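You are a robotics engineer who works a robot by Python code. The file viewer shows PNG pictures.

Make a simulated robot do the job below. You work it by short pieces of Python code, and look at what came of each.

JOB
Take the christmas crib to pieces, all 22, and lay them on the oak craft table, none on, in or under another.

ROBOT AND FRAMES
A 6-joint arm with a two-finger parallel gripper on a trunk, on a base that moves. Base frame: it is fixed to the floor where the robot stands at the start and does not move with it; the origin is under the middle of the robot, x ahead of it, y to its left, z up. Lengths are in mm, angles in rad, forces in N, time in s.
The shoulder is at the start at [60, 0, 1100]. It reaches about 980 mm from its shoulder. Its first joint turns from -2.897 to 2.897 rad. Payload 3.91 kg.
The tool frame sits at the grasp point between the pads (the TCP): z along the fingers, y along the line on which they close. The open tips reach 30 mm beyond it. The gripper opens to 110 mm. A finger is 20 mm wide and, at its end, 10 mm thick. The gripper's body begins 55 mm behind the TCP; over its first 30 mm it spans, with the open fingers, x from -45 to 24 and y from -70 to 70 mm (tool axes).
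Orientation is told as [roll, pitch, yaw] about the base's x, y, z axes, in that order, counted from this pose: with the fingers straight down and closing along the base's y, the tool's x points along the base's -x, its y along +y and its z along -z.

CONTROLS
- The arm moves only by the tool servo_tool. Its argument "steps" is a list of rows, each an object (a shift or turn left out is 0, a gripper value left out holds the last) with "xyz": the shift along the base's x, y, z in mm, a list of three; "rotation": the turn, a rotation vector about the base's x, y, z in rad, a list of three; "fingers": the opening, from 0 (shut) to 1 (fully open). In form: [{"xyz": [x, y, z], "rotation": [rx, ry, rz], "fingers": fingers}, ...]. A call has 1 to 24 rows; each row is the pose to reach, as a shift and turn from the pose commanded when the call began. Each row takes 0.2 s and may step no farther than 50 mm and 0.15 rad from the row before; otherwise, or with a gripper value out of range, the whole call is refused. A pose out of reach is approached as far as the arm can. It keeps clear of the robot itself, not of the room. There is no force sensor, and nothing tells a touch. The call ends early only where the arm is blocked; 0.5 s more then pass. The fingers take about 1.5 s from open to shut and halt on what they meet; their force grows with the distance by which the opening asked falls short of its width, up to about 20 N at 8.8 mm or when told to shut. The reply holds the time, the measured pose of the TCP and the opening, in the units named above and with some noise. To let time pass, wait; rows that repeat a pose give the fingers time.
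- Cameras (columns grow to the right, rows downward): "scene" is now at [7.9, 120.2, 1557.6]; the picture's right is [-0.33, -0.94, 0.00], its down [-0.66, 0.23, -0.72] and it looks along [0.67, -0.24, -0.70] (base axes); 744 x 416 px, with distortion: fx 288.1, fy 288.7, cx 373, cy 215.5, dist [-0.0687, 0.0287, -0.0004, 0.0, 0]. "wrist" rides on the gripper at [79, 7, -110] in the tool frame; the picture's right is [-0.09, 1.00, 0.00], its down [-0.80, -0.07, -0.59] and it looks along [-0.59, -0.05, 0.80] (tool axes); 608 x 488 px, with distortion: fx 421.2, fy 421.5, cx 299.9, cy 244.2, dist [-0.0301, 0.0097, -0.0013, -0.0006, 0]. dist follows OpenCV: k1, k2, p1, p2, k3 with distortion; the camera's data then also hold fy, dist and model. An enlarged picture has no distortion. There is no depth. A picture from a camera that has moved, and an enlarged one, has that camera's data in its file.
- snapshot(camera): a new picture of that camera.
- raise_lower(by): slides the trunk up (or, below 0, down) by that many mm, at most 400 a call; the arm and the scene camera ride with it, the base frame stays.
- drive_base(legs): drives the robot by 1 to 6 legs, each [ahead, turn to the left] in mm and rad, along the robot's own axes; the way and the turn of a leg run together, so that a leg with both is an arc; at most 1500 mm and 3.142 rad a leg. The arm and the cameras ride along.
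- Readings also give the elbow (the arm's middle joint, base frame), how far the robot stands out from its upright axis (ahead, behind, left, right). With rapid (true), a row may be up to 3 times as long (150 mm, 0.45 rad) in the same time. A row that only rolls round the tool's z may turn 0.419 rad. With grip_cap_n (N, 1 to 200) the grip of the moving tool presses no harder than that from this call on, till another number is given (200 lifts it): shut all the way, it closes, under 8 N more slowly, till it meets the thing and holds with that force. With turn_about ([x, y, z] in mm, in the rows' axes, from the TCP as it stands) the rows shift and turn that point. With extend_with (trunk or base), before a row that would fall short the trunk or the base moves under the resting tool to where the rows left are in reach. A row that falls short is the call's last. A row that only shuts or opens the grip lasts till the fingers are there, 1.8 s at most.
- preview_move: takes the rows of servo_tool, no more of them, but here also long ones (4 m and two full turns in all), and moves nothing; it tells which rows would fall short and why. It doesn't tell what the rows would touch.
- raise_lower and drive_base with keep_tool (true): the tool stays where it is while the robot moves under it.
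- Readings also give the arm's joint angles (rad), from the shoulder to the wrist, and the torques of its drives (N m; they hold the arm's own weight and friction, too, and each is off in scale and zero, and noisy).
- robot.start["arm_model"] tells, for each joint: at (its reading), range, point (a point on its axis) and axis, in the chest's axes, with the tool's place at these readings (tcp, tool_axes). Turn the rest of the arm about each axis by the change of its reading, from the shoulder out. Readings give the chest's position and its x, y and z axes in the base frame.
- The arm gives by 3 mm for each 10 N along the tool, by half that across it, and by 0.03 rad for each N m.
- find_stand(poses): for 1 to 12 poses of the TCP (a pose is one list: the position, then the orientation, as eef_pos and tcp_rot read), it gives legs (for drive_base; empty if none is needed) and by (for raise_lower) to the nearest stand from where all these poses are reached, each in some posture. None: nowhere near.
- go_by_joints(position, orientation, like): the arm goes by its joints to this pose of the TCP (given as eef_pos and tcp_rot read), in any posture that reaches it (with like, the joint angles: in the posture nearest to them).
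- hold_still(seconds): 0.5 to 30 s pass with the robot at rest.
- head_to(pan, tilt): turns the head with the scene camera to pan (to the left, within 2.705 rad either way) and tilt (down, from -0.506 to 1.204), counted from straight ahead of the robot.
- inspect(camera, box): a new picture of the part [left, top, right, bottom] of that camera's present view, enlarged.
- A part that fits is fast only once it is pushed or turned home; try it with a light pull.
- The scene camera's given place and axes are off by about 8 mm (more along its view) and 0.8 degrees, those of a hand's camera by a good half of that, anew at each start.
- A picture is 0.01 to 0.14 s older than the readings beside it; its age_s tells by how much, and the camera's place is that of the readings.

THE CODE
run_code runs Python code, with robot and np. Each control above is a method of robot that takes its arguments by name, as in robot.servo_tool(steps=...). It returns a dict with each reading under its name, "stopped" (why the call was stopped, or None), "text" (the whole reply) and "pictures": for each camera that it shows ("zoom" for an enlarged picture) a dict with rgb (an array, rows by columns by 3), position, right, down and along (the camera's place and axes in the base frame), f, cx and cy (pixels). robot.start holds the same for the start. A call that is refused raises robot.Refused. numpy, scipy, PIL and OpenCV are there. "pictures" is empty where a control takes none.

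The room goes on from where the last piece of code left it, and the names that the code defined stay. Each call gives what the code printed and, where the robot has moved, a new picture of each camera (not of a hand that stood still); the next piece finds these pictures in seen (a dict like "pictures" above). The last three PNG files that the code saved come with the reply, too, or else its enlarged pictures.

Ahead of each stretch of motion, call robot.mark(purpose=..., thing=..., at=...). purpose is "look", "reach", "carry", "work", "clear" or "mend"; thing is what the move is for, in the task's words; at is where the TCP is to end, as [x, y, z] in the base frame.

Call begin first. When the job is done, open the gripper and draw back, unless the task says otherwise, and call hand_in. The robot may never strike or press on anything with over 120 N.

Request:
begin()

```text
The code runs in /workdir/runs/start0.
time_s: 0.0
eef_pos: [429.2, -26.1, 1038.8]
tcp_rot: [-0.002, 0.0, -0.001]
grip_width: 110.0
joint angles: [0.068, 0.134, 0.0, 2.264, 0.0, 0.744, -0.068]
joint torques: [0.08, -11.06, 0.01, -5.9, -0.04, -0.02, 0.01]
elbow: [149.2, -4.9, 1490.9]
trunk travel left (down, up): [-525.0, 85.0]
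robot x, y, heading: [-0.5, -1.0, 0.003]
stands out: [478.0, 260.0, 263.0, 263.0]
chest position: [-0.3, -0.9, 1100.3]
chest axes: [[1.0, 0.0, -0.0001], [0.0, 1.0, 0.0], [0.0001, 0.0, 1.0]]
head pan, tilt: [-0.34, 0.773]
at 0 s; pictures: scene, wrist
```

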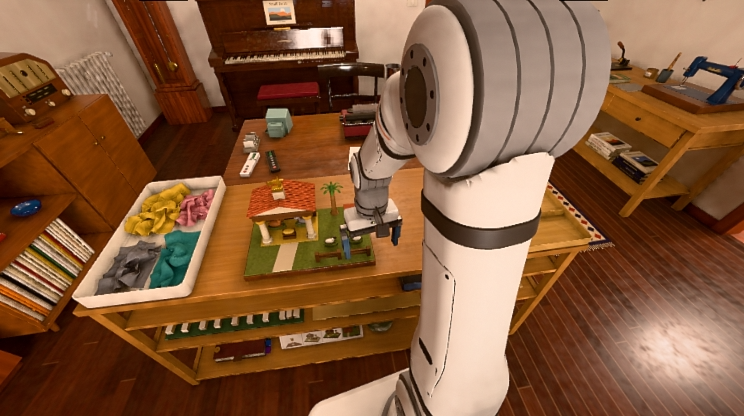

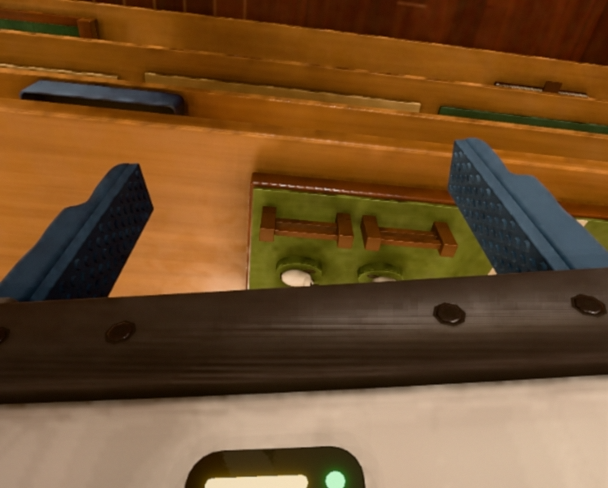

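```python
print(robot.start.keys())
print(robot.start['arm_model'])
for k,v in robot.start['pictures'].items(): print(k,{a:b for a,b in v.items() if a!='rgb'})
r=robot.inspect(camera='scene',box=[230,165,400,295])
print(r['text'])
z=r['pictures']['zoom'];print({a:b for a,b in z.items() if a!='rgb'},z['rgb'].shape)
```

```text
dict_keys(['stopped', 'text', 'time_s', 'eef_pos', 'tcp_rot', 'grip_width', 'joint angles', 'joint torques', 'elbow', 'trunk travel left (down, up)', 'robot x, y, heading', 'stands out', 'chest position', 'chest axes', 'head pan, tilt', 'pictures', 'arm_model'])
{'at': [0.06807, 0.13526, 0.0, 2.26334, 0.0, 0.74299, -0.06807], 'range': [[-2.86234, 2.86234], [-1.46608, 2.05949], [0.0, 0.0], [0.03491, 2.56563], [-2.86234, 2.86234], [-2.00713, 2.00713], [-3.00197, 3.00197]], 'point': [[59.9, 0.0, -159.8], [59.9, 0.0, 0.2], [76.0, -1.1, 119.1], [151.0, -6.2, 391.4], [258.7, -13.6, 329.8], [428.6, -25.1, 144.5], [428.6, -25.1, 74.5]], 'axis': [[0.0001, 0.0, -1.0], [0.0679, 0.9977, 0.0], [0.0, 0.0, 0.0], [0.0679, 0.9977, 0.0], [0.675, -0.046, -0.7364], [0.0679, 0.9977, 0.0], [0.0001, 0.0, -1.0]], 'slides': [False, False, False, False, False, False, False], 'tcp': [428.6, -25.1, -60.5], 'tool_axes': [[-1.0, -0.0001, -0.0001], [-0.0001, 1.0, 0.0], [0.0001, 0.0, -1.0]]}
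scene {'position': array([   7.9,  120.2, 1557.6]), 'right': array([-0.3341, -0.9425,  0.    ]), 'down': array([-0.6581,  0.2333, -0.7159]), 'along': array([ 0.6747, -0.2392, -0.6982]), 'f': 288.1, 'cx': 373.0, 'cy': 215.5, 'fy': 288.7, 'dist': array([-0.0687,  0.0287, -0.0004,  0.    ,  0.    ]), 'model': 'radial', 'age_s': 0.108}
wrist {'position': array([ 350.9,  -17.4, 1149.1]), 'right': array([ 8.800e-02,  9.961e-01, -9.000e-04]), 'down': array([ 0.8011, -0.0703,  0.5944]), 'along': array([ 0.592 , -0.053 , -0.8042]), 'f': 421.2, 'cx': 299.9, 'cy': 244.2, 'fy': 421.5, 'dist': array([-0.0301,  0.0097, -0.0013, -0.0006,  0.    ]), 'model': 'radial', 'age_s': 0.127}
3.15 times; it has an f, cx and cy of its own
{'position': array([   7.9,  120.2, 1557.6]), 'right': array([-0.3341, -0.9425,  0.    ]), 'down': array([-0.6581,  0.2333, -0.7159]), 'along': array([ 0.6747, -0.2392, -0.6982]), 'f': 908.0, 'cx': 559.2, 'cy': 161.4, 'age_s': 0.108} (417, 744, 3)
at 0 s; pictures: 002_zoom.png
```

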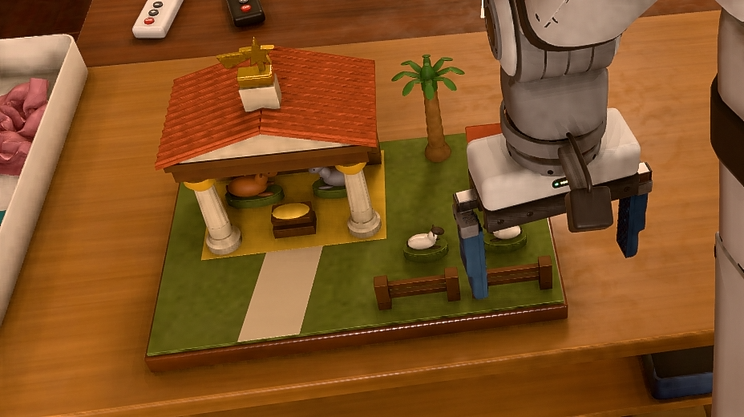

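```python
from PIL import Image
import cv2
def save(p,name,scale=1):
    im=Image.fromarray(p['rgb'])
    if scale!=1: im=im.resize((int(im.width*scale),int(im.height*scale)),Image.LANCZOS)
    im.save(name)
def zoom(cam,box,name=None,scale=1):
    z=robot.inspect(camera=cam,box=box)['pictures']['zoom']
    if name: save(z,name,scale)
    return z
z1=zoom('scene',[235,170,335,240],'a.png',1.8)
z2=zoom('scene',[235,215,335,285],'b.png',1.8)
z3=zoom('scene',[300,170,400,275],'c.png',1.8)
```

```text
at 0 s; pictures: a.png, b.png, c.png
```

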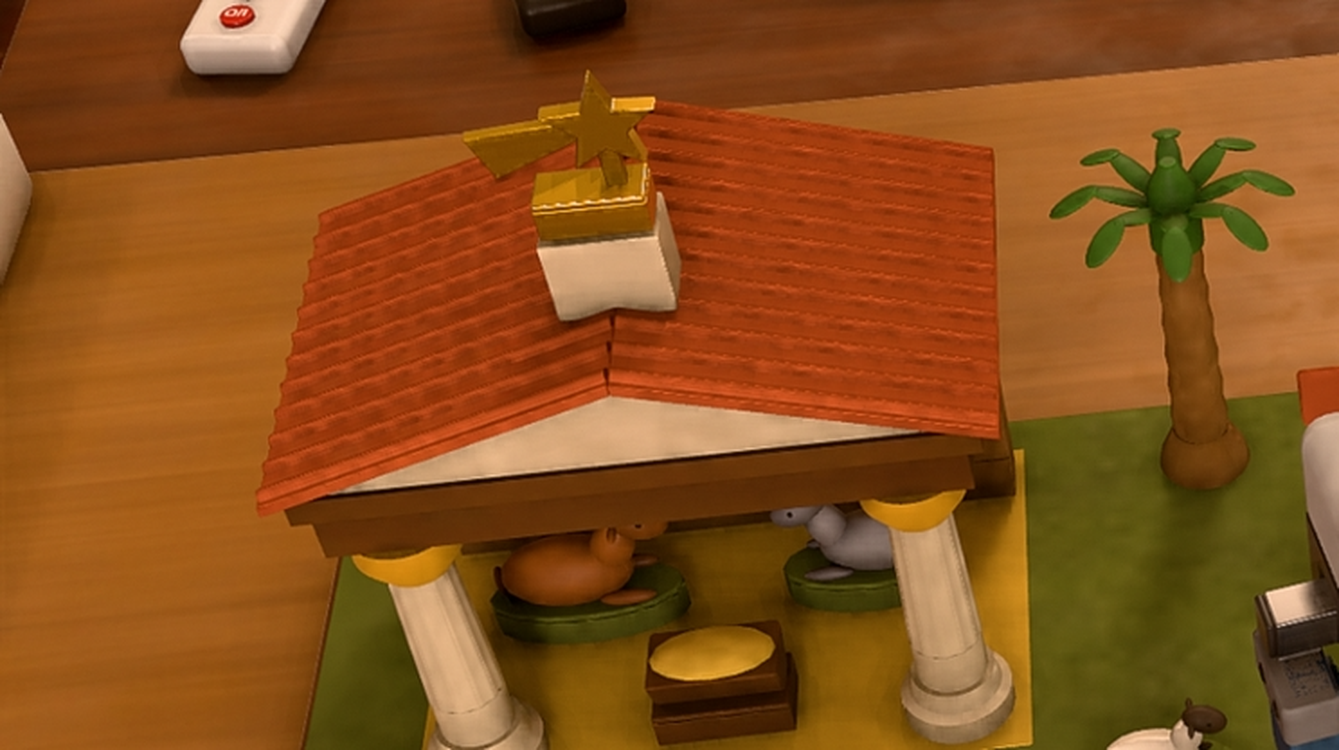

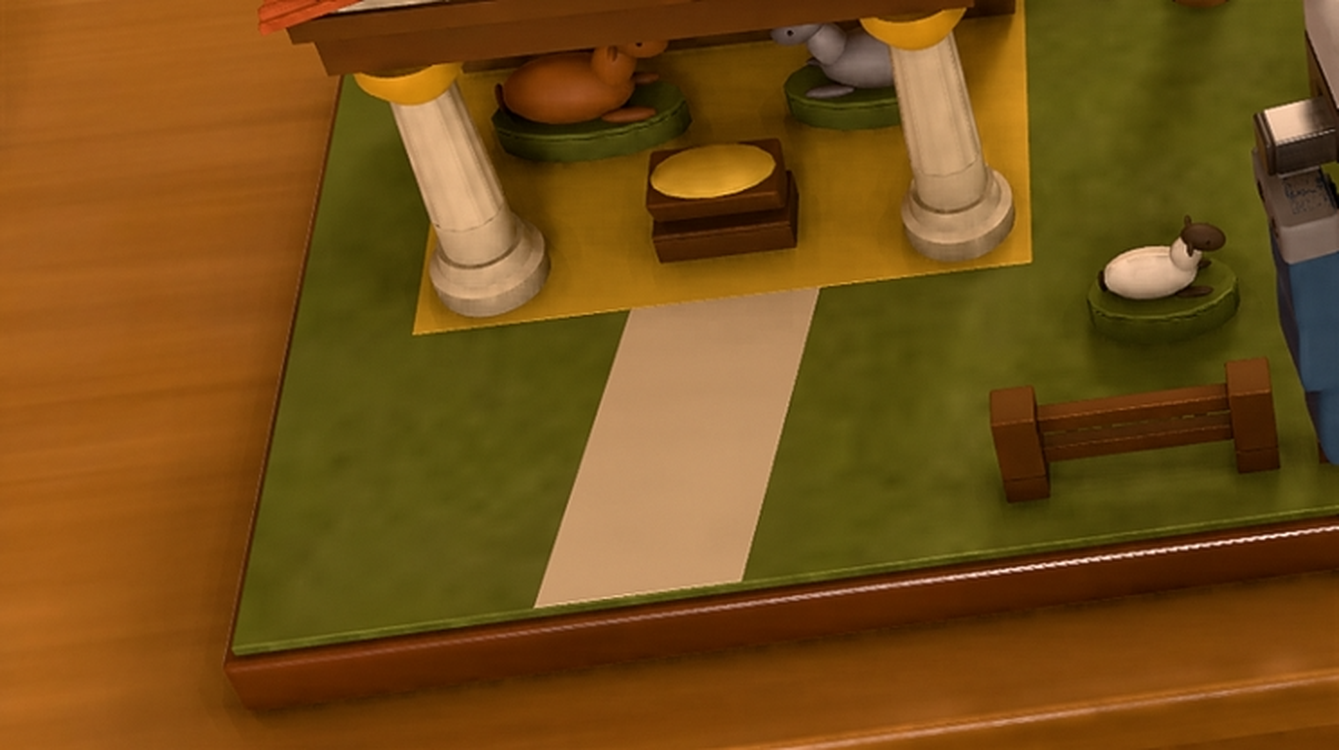

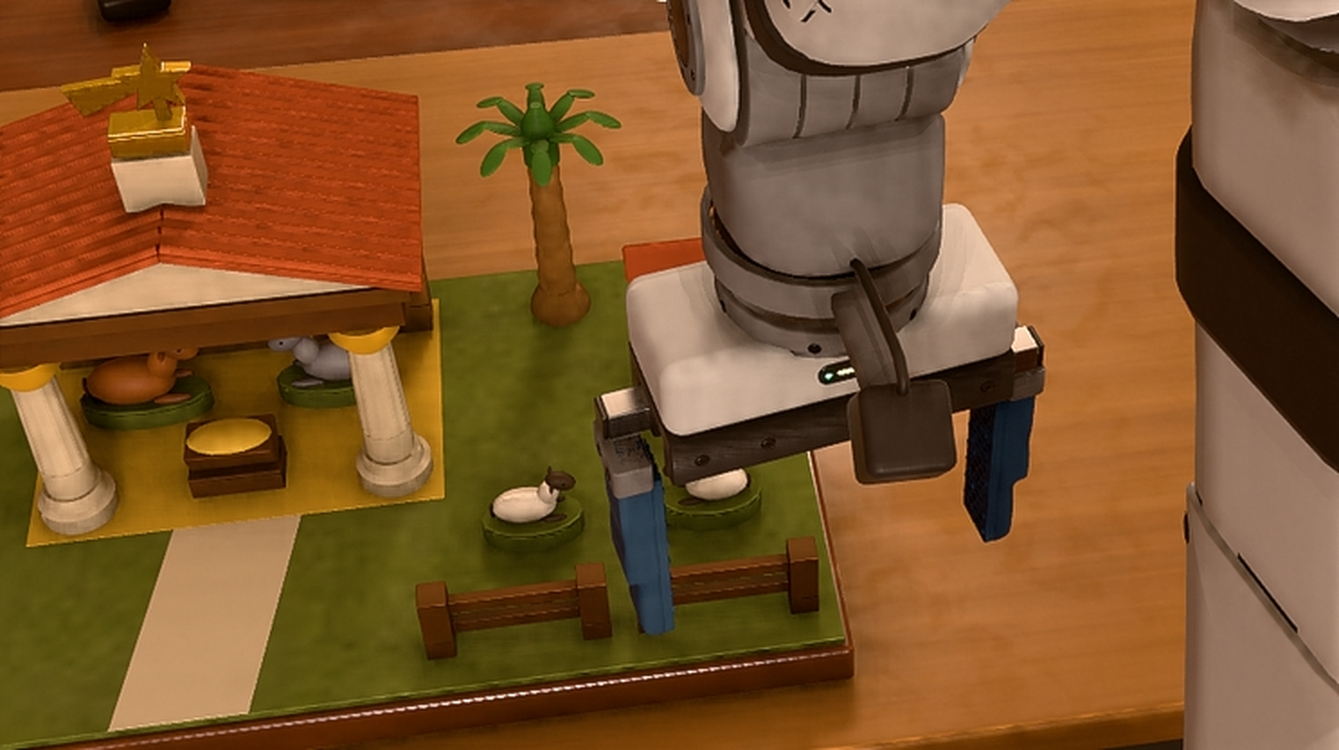

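```python
w1=zoom('wrist',[235,160,475,300],'a.png',1.8)
s0=robot.snapshot(camera='scene')['pictures']['scene']
save(s0,'b.png',2)
z4=zoom('scene',[440,150,620,290],'c.png',1.8)
print(w1['rgb'].shape)
```

```text
(486, 608, 3)
at 0 s; pictures: a.png, b.png, c.png
```

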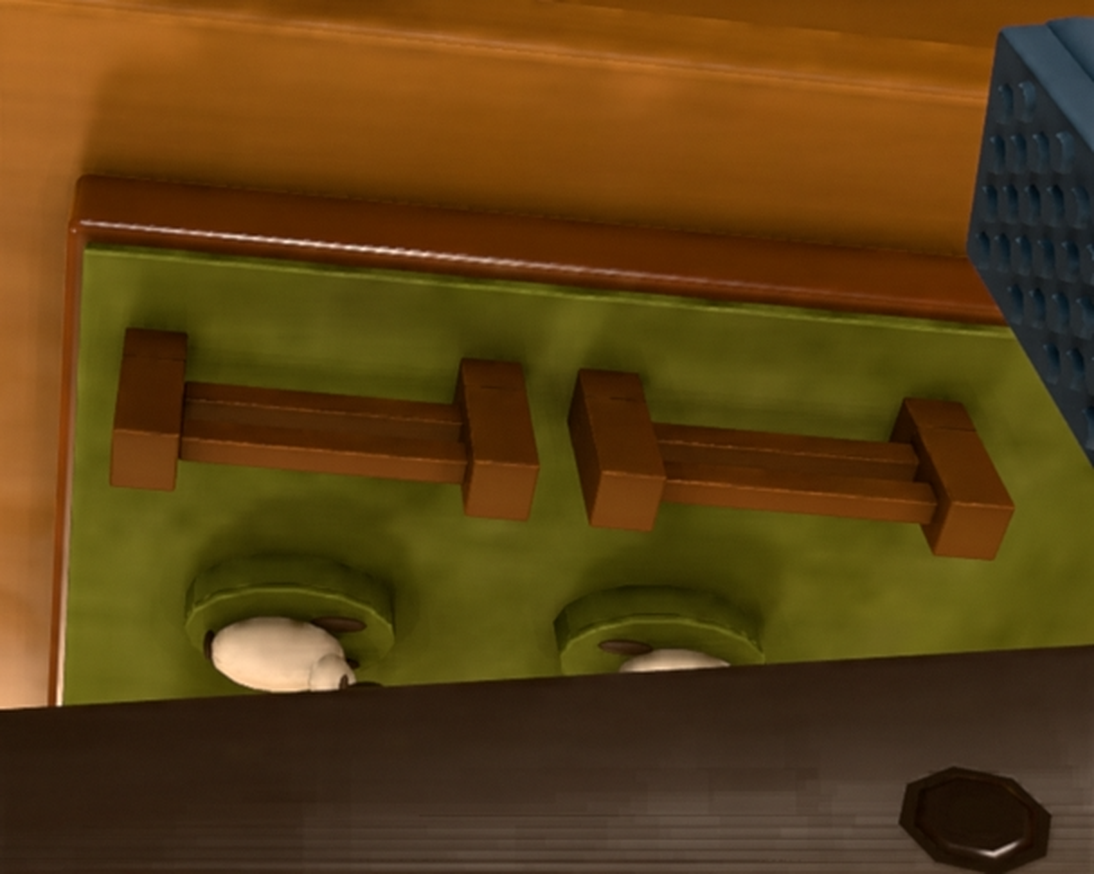

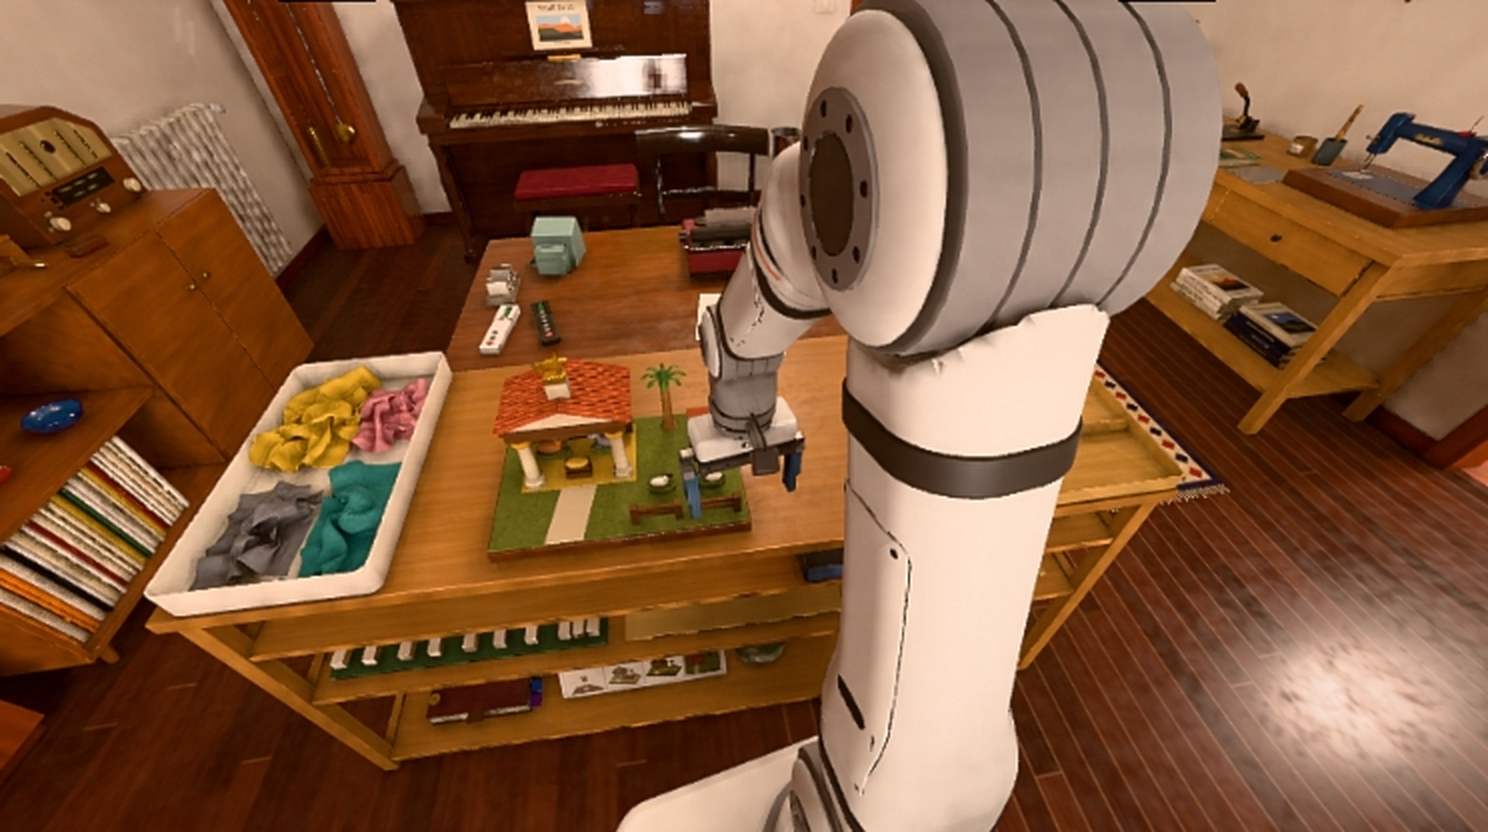

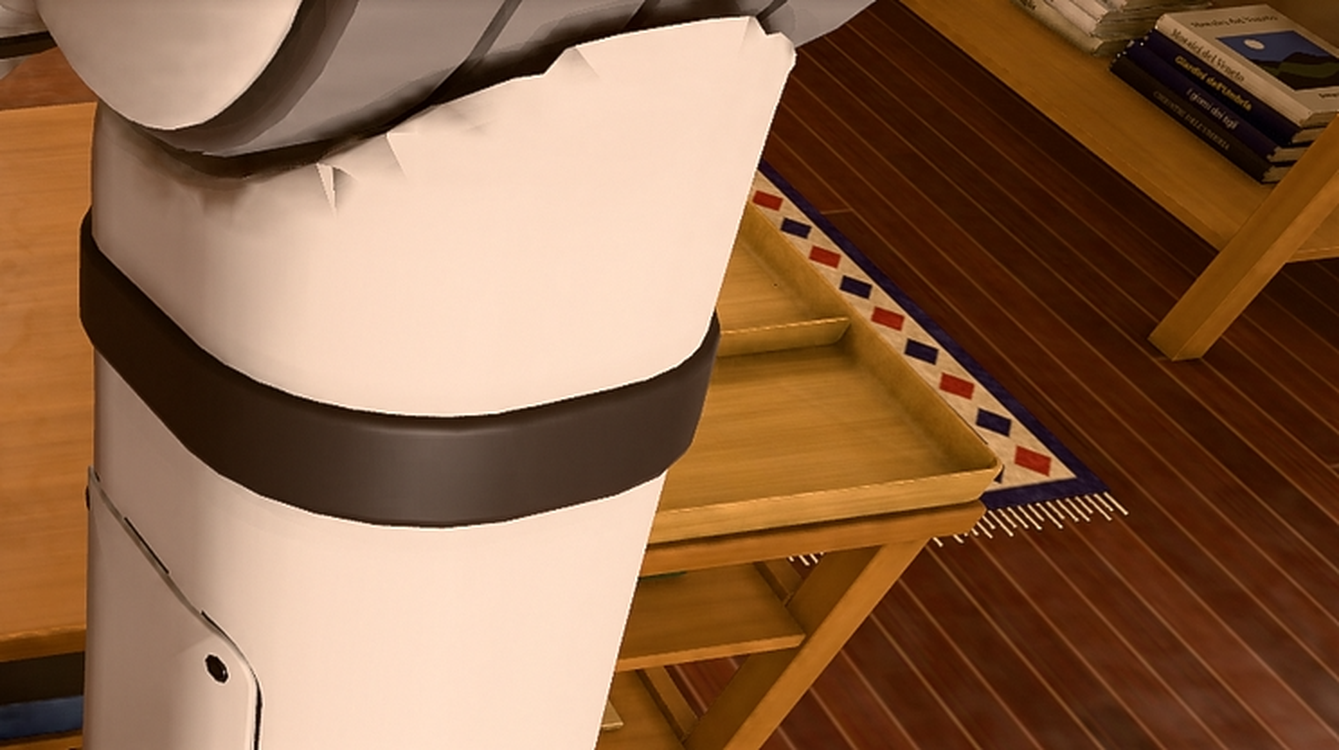

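```python
z5=zoom('scene',[270,315,370,355],'a.png',2)
def ray(p,u,v):
    x=(u-p['cx'])/p['f']; y=(v-p['cy'])/p.get('fy',p['f'])
    if 'dist' in p and p['dist'] is not None:
        K=np.array([[p['f'],0,p['cx']],[0,p.get('fy',p['f']),p['cy']],[0,0,1]])
        x,y=cv2.undistortPointsIter(np.array([[[u,v]]],float),K,np.array(p['dist'],float),None,None,(3,50,1e-9))[0,0]
    d=np.array(p['along'])+x*np.array(p['right'])+y*np.array(p['down'])
    return np.array(p['position'],float),d/np.linalg.norm(d)
def onz(p,u,v,z):
    o,d=ray(p,u,v); return o+d*(z-o[2])/d[2]
def tri(*obs):
    A=np.zeros((3,3));b=np.zeros(3);R=[ray(*o) for o in obs]
    for o,d in R:
        M=np.eye(3)-np.outer(d,d);A+=M;b+=M@o
    X=np.linalg.solve(A,b)
    return X,[float(np.linalg.norm(np.cross(X-o,d))) for o,d in R]
def proj(p,X):
    X=np.atleast_2d(np.array(X,float))-p['position']
    c=np.stack([X@p['right'],X@p['down'],X@p['along']],1)
    x=c[:,0]/c[:,2];y=c[:,1]/c[:,2]
    if 'dist' in p and p['dist'] is not None:
        k1,k2,p1,p2,k3=p['dist'];r2=x*x+y*y;f=1+k1*r2+k2*r2*r2+k3*r2**3
        x,y=x*f+2*p1*x*y+p2*(r2+2*x*x),y*f+p1*(r2+2*y*y)+2*p2*x*y
    return np.stack([p['cx']+p['f']*x,p['cy']+p.get('fy',p['f'])*y],1)
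np.set_printoptions(precision=1,suppress=True,linewidth=150)
s=1.8
print('corner',tri((z3,845/s,641/s),(w1,85/s,247/s)))
print('corner bottom',tri((z3,852/s,677/s),(w1,80/s,177/s)))
print('post top FR',tri((z3,817/s,553/s),(w1,112/s,430/s)))
print('post top FL',tri((z3,417/s,601/s),(w1,1013/s,505/s)))
print('post foot FL',tri((z3,428/s,659/s),(w1,962/s,402/s)))
```

```text
corner (array([533.6, -73.7, 811.7]), [2.358507385757134, 2.3585073857571865])
corner bottom (array([528.9, -75.7, 790. ]), [2.5710422009150773, 2.57104220091505])
post top FR (array([547.7, -66.2, 859. ]), [3.256010002885003, 3.2560100028850085])
post top FL (array([592.7, 105.9, 842.9]), [2.5206139375681538, 2.5206139375686014])
post foot FL (array([593.2, 106.9, 802.7]), [1.2450620585286523, 1.245062058528695])
at 0 s; pictures: a.png
```

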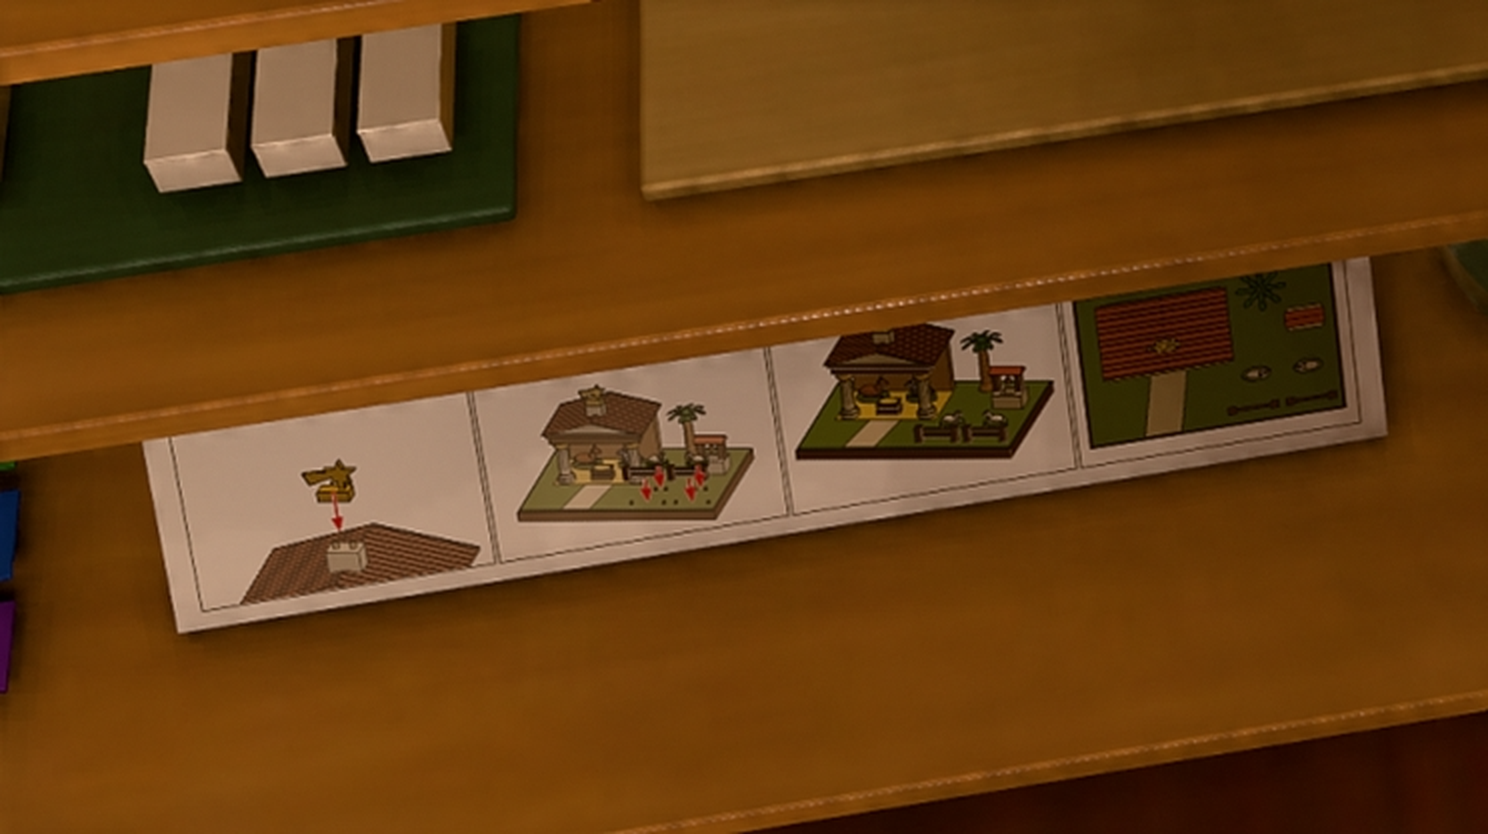

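```python
for zt in (780,800):
  print('z',zt)
  for n,(u,v) in dict(tab_FL=(147,624),tab_FR=(1180,487),back1=(452,371),back2=(845,336),front1=(845,538),front2=(500,580),plateFL=(490,561),plateFR=(752,530),trayFR=(378,594),trayBR=(452,378),wtrayF=(1058,503)).items():
    print(n,onz(s0,u/2,v/2,zt))
z6=zoom('scene',[295,322,345,352],'a.png',2)
z7=zoom('scene',[325,318,370,345],'b.png',2)
print(z6['f'],z7['f'])
```

```text
z 780
tab_FL [669.9 828.8 780. ]
tab_FR [ 360.1 -837.8  780. ]
back1 [1153.9  401.6  780. ]
back2 [ 980.9 -470.1  780. ]
front1 [ 470.4 -215.   780. ]
front2 [575.7 322.9 780. ]
plateFL [616.7 336.4 780. ]
plateFR [536.4 -77.6 780. ]
trayFR [611.  504.5 780. ]
trayBR [1127.9  401.2  780. ]
wtrayF [ 408.4 -598.8  780. ]
z 800
tab_FL [652.8 810.6 800. ]
tab_FR [ 351.1 -813.2  800. ]
back1 [1124.4  394.4  800. ]
back2 [ 955.9 -454.9  800. ]
front1 [ 458.5 -206.4  800. ]
front2 [561.1 317.7 800. ]
plateFL [601.  330.9 800. ]
plateFR [522.8 -72.6 800. ]
trayFR [595.5 494.6 800. ]
trayBR [1099.  394.  800.]
wtrayF [ 398.1 -580.3  800. ]
3810.8 4278.3
at 0 s; pictures: a.png, b.png
```

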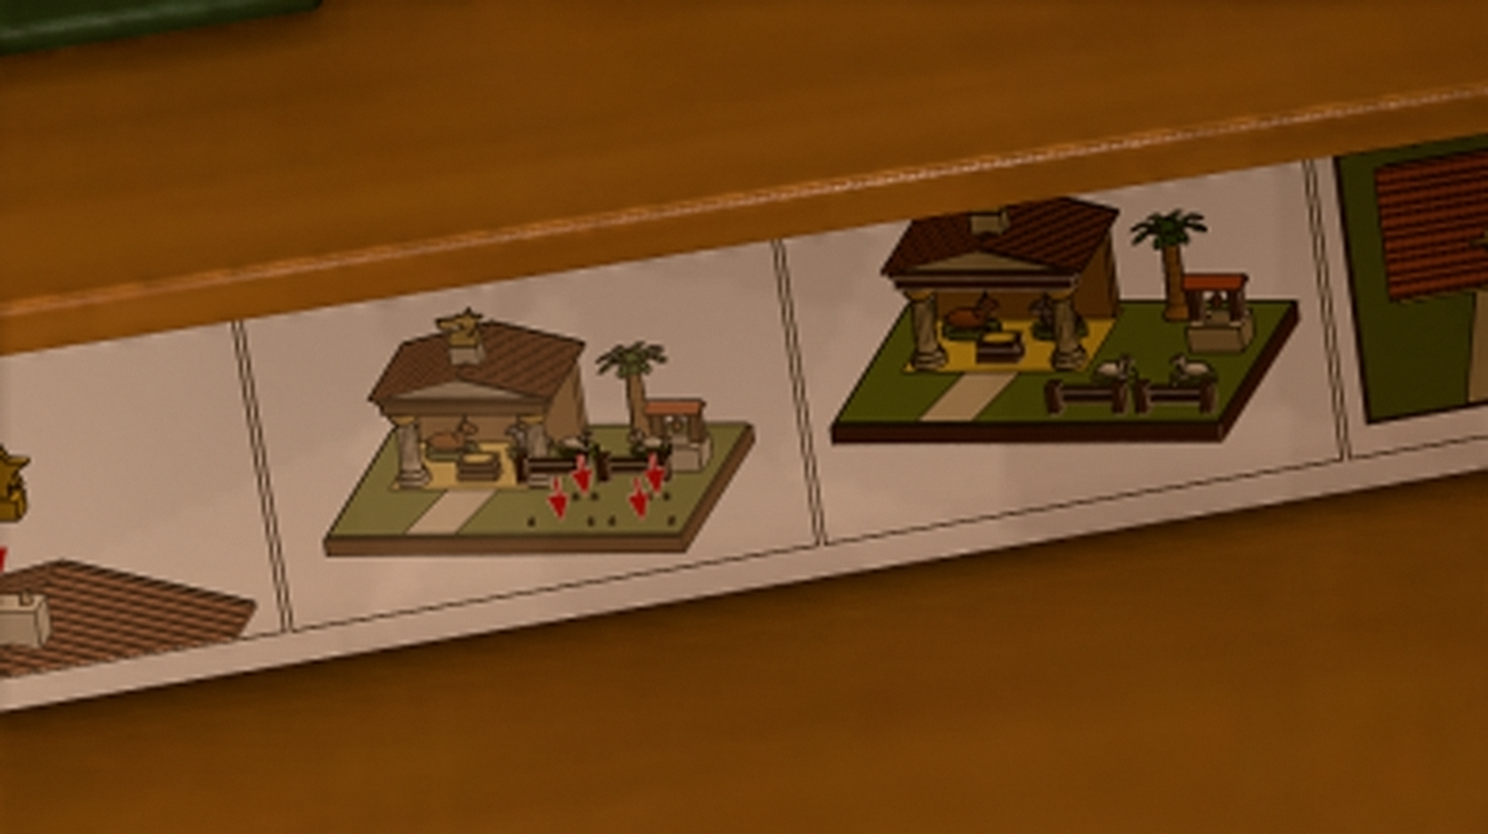

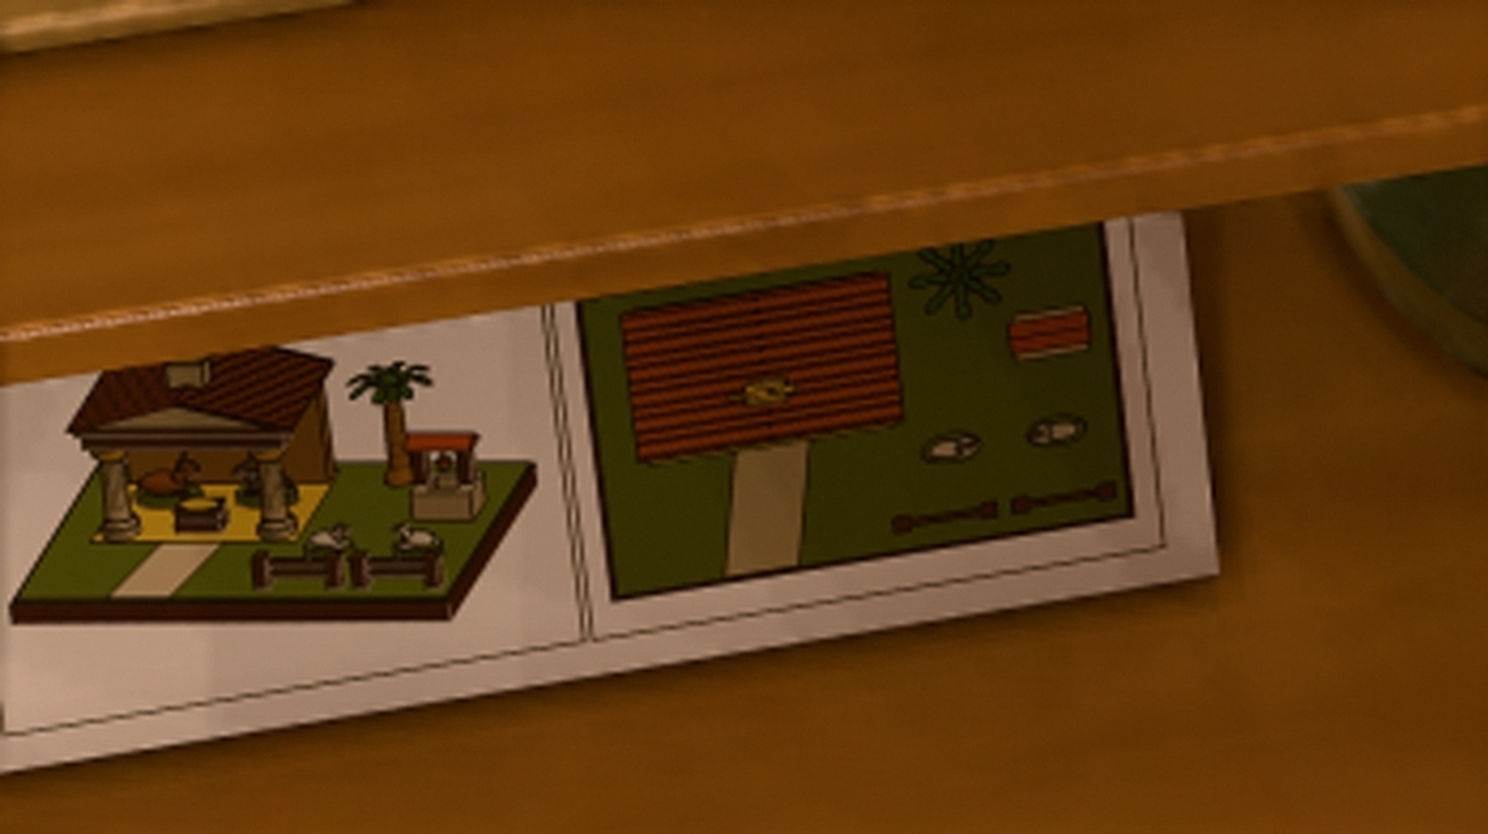

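```python
th=-0.188
ex=np.array([np.cos(th),np.sin(th),0]);ey=np.array([-np.sin(th),np.cos(th),0]);ez=np.array([0,0,1.])
def T(X): X=np.array(X,float); return np.stack([X@ex,X@ey,X@ez],-1)
def B(u,v=None,z=None):
    if v is None: u,v,z=u
    return u*ex+v*ey+z*ez
print('foot FL',T(onz(s0,388/2,770/2,0)),'foot FR',T(onz(s0,1022/2,670/2,0)))
for zt in (780,790,800):
  print('z',zt)
  for n,(u,v) in dict(tab_FL=(147,624),tab_FR=(1180,487),back1=(452,371),back2=(845,336),front1=(845,538),front2=(500,580),plateFL=(490,561),plateFR=(752,530),trayFR=(378,594),trayBR=(452,378),wtrayF=(1058,503)).items():
    print(n,T(onz(s0,u/2,v/2,zt)),end='; ')
  print()
for z in (200,300,400,1000): print('base corner',z,onz(s0,312,405,z),onz(s0,405,371,z))
s=1.8
for n,(p,u,v) in dict(FL=(z2,232,655),FR=(z3,845,641),BL=(z1,340,560),palm=(z3,560,305),colL=(z2,489,285),colR=(z2,958,228),sheep1=(z3,532,528),wallR=(z1,1014,495),manger=(z2,728,250)).items():
    print(n,T(onz(p,u/s,v/s,810)))
z8=zoom('scene',[280,350,440,416],'a.png',1.5)
```

```text
foot FL [513.4 934.    0. ] foot FR [ 513.9 -733.8    0. ]
z 780
tab_FL [503.2 939.4 780. ]; tab_FR [ 510.4 -755.8  780. ]; back1 [1058.5  610.2  780. ]; back2 [1051.5 -278.4  780. ]; front1 [ 502.3 -123.3  780. ]; front2 [505.2 424.8 780. ]; plateFL [542.9 445.7 780. ]; plateFR [541.4  24.  780. ]; trayFR [506.  609.8 780. ]; trayBR [1033.   604.9  780. ]; wtrayF [ 513.1 -511.9  780. ]; 
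z 790
tab_FL [496.5 928.9 790. ]; tab_FR [ 503.6 -744.5  790. ]; back1 [1044.7  603.9  790. ]; back2 [1037.8 -273.3  790. ]; front1 [ 495.6 -120.2  790. ]; front2 [498.6 420.9 790. ]; plateFL [535.8 441.6 790. ]; plateFR [534.3  25.2 790. ]; trayFR [499.3 603.5 790. ]; trayBR [1019.5  598.7  790. ]; wtrayF [ 506.3 -503.8  790. ]; 
z 800
tab_FL [489.8 918.3 800. ]; tab_FR [ 496.9 -733.2  800. ]; back1 [1030.9  597.6  800. ]; back2 [1024.1 -268.2  800. ]; front1 [ 489.  -117.1  800. ]; front2 [491.9 416.9 800. ]; plateFL [528.6 437.4 800. ]; plateFR [527.1  26.4 800. ]; trayFR [492.6 597.2 800. ]; trayBR [1006.1  592.4  800. ]; wtrayF [ 499.5 -495.7  800. ]; 
base corner 200 [356.  262.3 200. ] [ 350.4 -150.7  200. ]
base corner 300 [330.3 251.8 300. ] [ 325.2 -130.7  300. ]
base corner 400 [304.7 241.3 400. ] [ 300.  -110.8  400. ]
base corner 1000 [ 150.9  178.5 1000. ] [ 148.6    8.9 1000. ]
FL [537.4 437.9 810. ]
FR [540.1  29.4 810. ]
BL [773.9 440.  810. ]
palm [779.5 143.9 810. ]
colL [670.2 379.7 810. ]
colR [672.  230.4 810. ]
sheep1 [628.1 165.8 810. ]
wallR [770.9 210.8 810. ]
manger [673.7 304.4 810. ]
at 0 s; pictures: a.png
```

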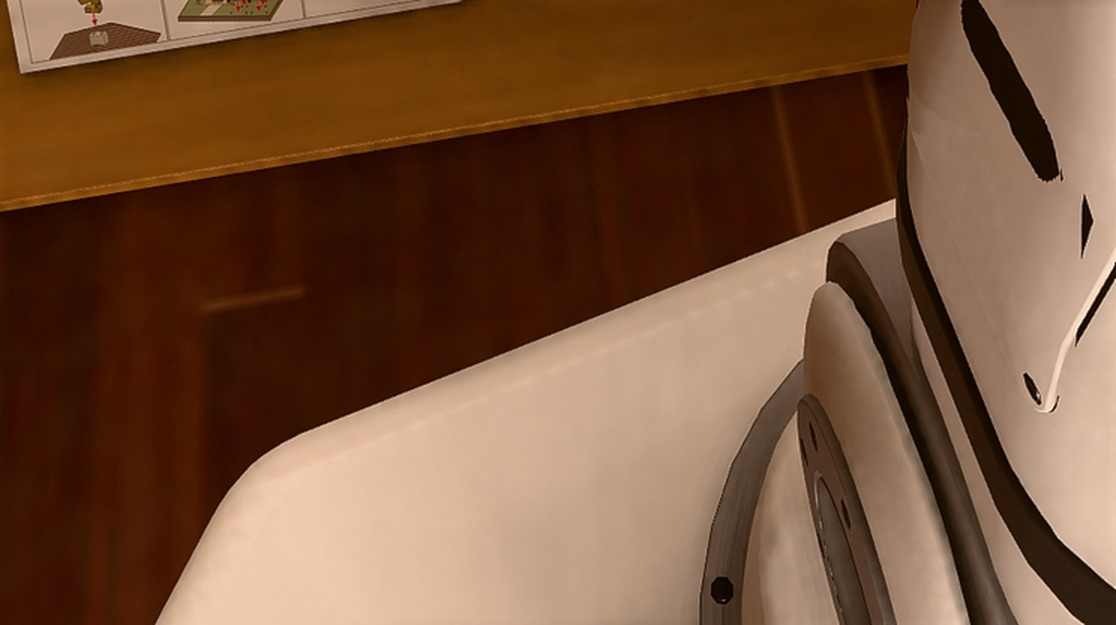

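```python
p0=np.array(robot.start['eef_pos'])
def pv(*pts):
    r=robot.preview_move(steps=[{'xyz':list(map(float,np.array(p)-p0))} for p in pts]); return r
for pts in ([(430,0,600),(330,0,300),(330,0,150)],[(400,250,1038),(170,230,1038),(170,230,850)],[(800,0,830)],[(830,0,830)],[(300,0,830)]):
    r=pv(*pts); print(pts,r['text'],'\n')
print(r.keys())
for z in (850,900,940): print('ring',z,onz(z8,700/1.5,600/1.5,z),'corner',onz(z8,255/1.5,462/1.5,z))
```

```text
[(430, 0, 600), (330, 0, 300), (330, 0, 150)] would fall short: row 2, 3 (row 2: joint 2 at its end (1 is at the shoulder); short by 4.0 mm and 0.0 rad; no clear posture reaches the last pose from here; it does with the base -100.0 mm ahead and 0.0 to the left and the trunk moved by -300.0; with extend_with the robot looks for a place from which the rows are in reach) 

[(400, 250, 1038), (170, 230, 1038), (170, 230, 850)] would fall short: row 3 (row 3: joint 3 at its end (1 is at the shoulder); short by 188.0 mm and 0.0 rad; the last pose is in reach with the trunk moved by -200.0 mm; with extend_with the robot looks for a place from which the rows are in reach) 

[(800, 0, 830)] every row is in reach 

[(830, 0, 830)] every row is in reach 

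[(300, 0, 830)] would fall short: row 1 (row 1: joint 3 at its end (1 is at the shoulder); short by 99.0 mm and 0.0 rad; the last pose is in reach with the trunk moved by -250.0 mm; with extend_with the robot looks for a place from which the rows are in reach) 

dict_keys(['stopped', 'text', 'would fall short', 'pictures'])
ring 850 [109.6  68.1 850. ] corner [187.8 185.3 850. ]
ring 900 [102.4  71.8 900. ] corner [175.1 180.7 900. ]
ring 940 [ 96.7  74.7 940. ] corner [164.9 177.  940. ]
at 0 s; pictures: scene, wrist
```

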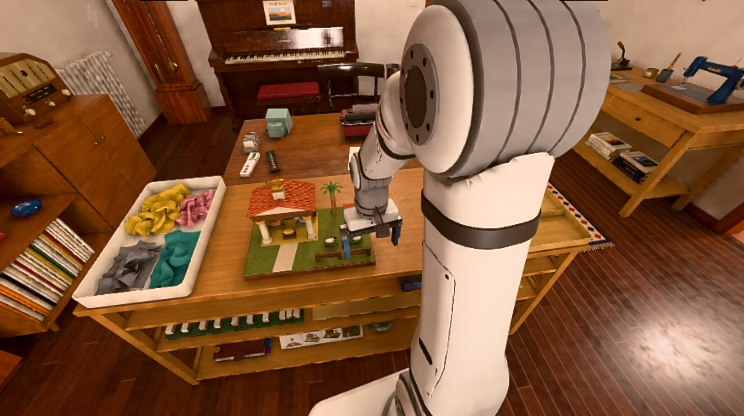

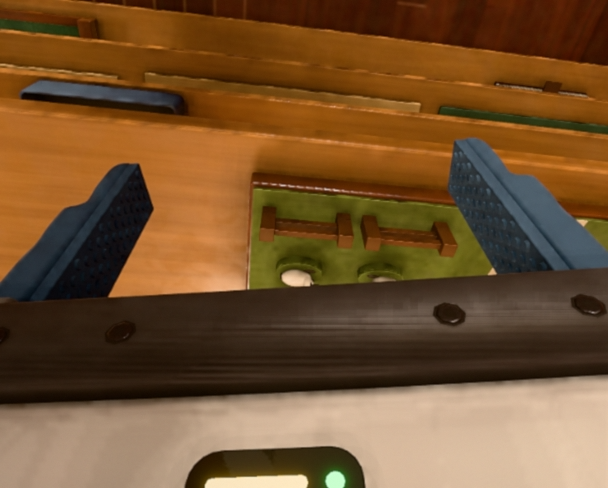

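```python
for x in (310,330,350,370,390,410,430,450,480):
    r=robot.preview_move(steps=[{'xyz':list(map(float,np.array((x,0,100))-p0))}]); print(x,r['text'][:260])
for x in (340,360,380,400,420):
    r=pv((x,0,830)); print(x,r['text'][:150])
for x in (830,840,850):
    r=pv((x,0,830)); print(x,r['text'][:150])
```

```text
310 would fall short: row 1 (row 1: joint 2 at its end (1 is at the shoulder); short by 206.0 mm and 0.0 rad; no clear posture reaches the last pose from here; it does with the base -100.0 mm ahead and 0.0 to the left and the trunk moved by -300.0; with extend_wit
330 would fall short: row 1 (row 1: joint 2 at its end (1 is at the shoulder); short by 203.0 mm and 0.0 rad; no clear posture reaches the last pose from here; it does with the base -100.0 mm ahead and 0.0 to the left and the trunk moved by -300.0; with extend_wit
350 would fall short: row 1 (row 1: joint 2 at its end (1 is at the shoulder); short by 201.0 mm and 0.0 rad; no clear posture reaches the last pose from here; it does with the base -100.0 mm ahead and 0.0 to the left and the trunk moved by -300.0; with extend_wit
370 would fall short: row 1 (row 1: joint 2 at its end (1 is at the shoulder); short by 199.0 mm and 0.0 rad; the last pose is in reach with the trunk moved by -250.0 mm; with extend_with the robot looks for a place from which the rows are in reach)
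390 would fall short: row 1 (row 1: joint 2 at its end (1 is at the shoulder); short by 199.0 mm and 0.0 rad; the last pose is in reach with the trunk moved by -200.0 mm; with extend_with the robot looks for a place from which the rows are in reach)
410 would fall short: row 1 (row 1: joint 2 at its end (1 is at the shoulder); short by 199.0 mm and 0.0 rad; the last pose is in reach with the trunk moved by -200.0 mm; with extend_with the robot looks for a place from which the rows are in reach)
430 would fall short: row 1 (row 1: joint 2 at its end (1 is at the shoulder); short by 201.0 mm and 0.0 rad; the last pose is in reach with the trunk moved by -250.0 mm; with extend_with the robot looks for a place from which the rows are in reach)
450 would fall short: row 1 (row 1: joint 2 at its end (1 is at the shoulder); short by 203.0 mm and 0.0 rad; the last pose is in reach with the trunk moved by -250.0 mm; with extend_with the robot looks for a place from which the rows are in reach)
480 would fall short: row 1 (row 1: joint 2 at its end (1 is at the shoulder); short by 207.0 mm and 0.0 rad; the last pose is in reach with the trunk moved by -250.0 mm; with extend_with the robot looks for a place from which the rows are in reach)
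340 would fall short: row 1 (row 1: joint 3 at its end (1 is at the shoulder); short by 24.0 mm and 0.0 rad; the last pose is in reach with the trunk move
360 every row is in reach
380 every row is in reach
400 every row is in reach
420 every row is in reach
830 every row is in reach
840 would fall short: row 1 (row 1: the arm is stretched; short by 10.0 mm and 0.0 rad; no clear posture reaches the last pose from here; it does with the
850 would fall short: row 1 (row 1: the arm is stretched; short by 21.0 mm and 0.0 rad; no clear posture reaches the last pose from here; it does with the
at 0 s; pictures: scene, wrist
```

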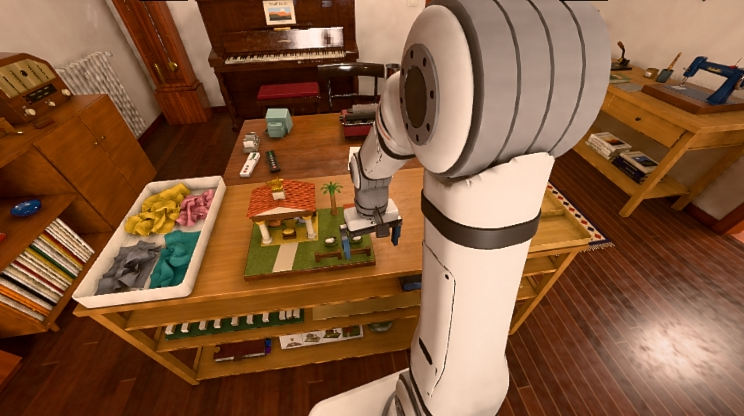

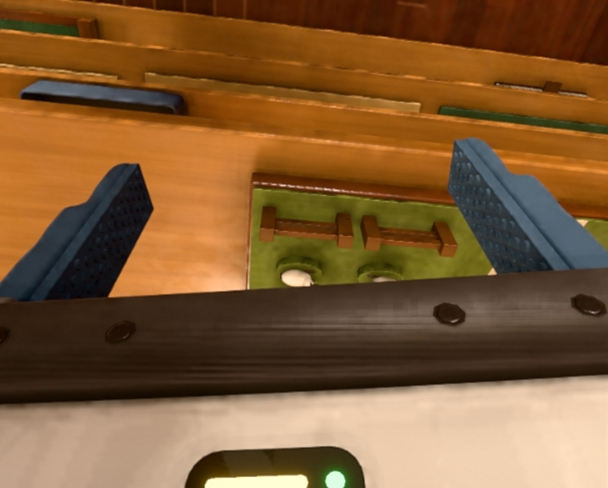

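```python
robot.mark(purpose='reach',thing='christmas crib on the oak craft table',at=[576,-121,1039])
r=robot.drive_base(legs=[[160,-0.19]]); print(r['text'])
r=robot.head_to(pan=-0.05,tilt=0.93); print(r['text'])
```

```text
time_s: 1.6
eef_pos: [574.4, -113.8, 1040.3]
tcp_rot: [-0.001, -0.001, -0.191]
grip_width: 110.0
joint angles: [0.068, 0.136, 0.0, 2.262, 0.0, 0.744, -0.068]
joint torques: [-0.02, -10.95, 0.01, -5.8, -0.08, -0.16, -0.01]
elbow: [306.4, -43.2, 1493.0]
trunk travel left (down, up): [-525.0, 85.0]
robot x, y, heading: [161.1, -6.1, -0.192]
stands out: [477.0, 260.0, 263.0, 263.0]
chest position: [158.3, -7.6, 1100.2]
chest axes: [[0.9818, -0.1902, 0.0006], [0.1902, 0.9818, 0.0], [-0.0006, 0.0001, 1.0]]
head pan, tilt: [-0.34, 0.773]
time_s: 2.8
eef_pos: [574.4, -114.2, 1038.9]
tcp_rot: [-0.001, -0.001, -0.191]
grip_width: 110.0
joint angles: [0.068, 0.136, 0.0, 2.264, 0.0, 0.744, -0.068]
joint torques: [-0.18, -11.27, 0.03, -6.03, -0.04, -0.02, -0.01]
elbow: [306.4, -43.2, 1493.0]
trunk travel left (down, up): [-525.0, 85.0]
robot x, y, heading: [161.2, -6.1, -0.192]
stands out: [478.0, 260.0, 263.0, 263.0]
chest position: [159.0, -8.0, 1100.4]
chest axes: [[0.9818, -0.1902, -0.0001], [0.1902, 0.9818, 0.0], [0.0001, 0.0, 1.0]]
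head pan, tilt: [-0.052, 0.929]
at 3 s; pictures: scene, wrist
```

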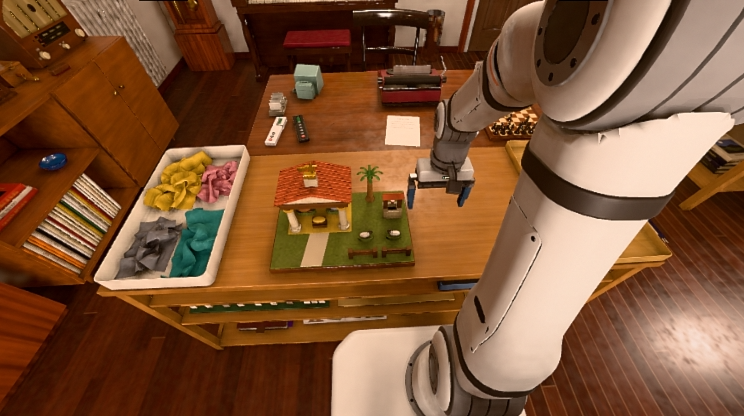

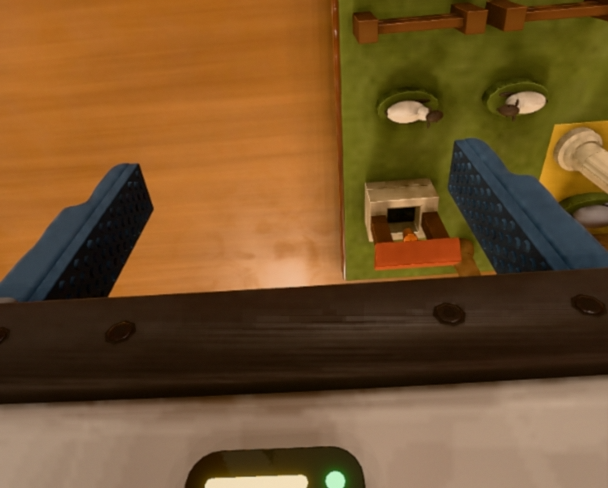

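```python
s1=seen['scene'];wr1=seen['wrist']
print({a:b for a,b in s1.items() if a!='rgb'})
a1=zoom('scene',[262,155,362,240],'a.png',2)
a2=zoom('scene',[335,155,425,272],'b.png',2)
a3=zoom('wrist',[330,70,570,290],'c.png',2)
```

```text
{'position': array([ 190.1,  135. , 1544.5]), 'right': array([-0.2, -1. ,  0. ]), 'down': array([-0.8,  0.2, -0.6]), 'along': array([ 0.6, -0.1, -0.8]), 'f': 288.1, 'cx': 373.0, 'cy': 215.5, 'fy': 288.7, 'dist': array([-0.1,  0. , -0. ,  0. ,  0. ]), 'model': 'radial', 'age_s': 0.112}
at 3 s; pictures: a.png, b.png, c.png
```

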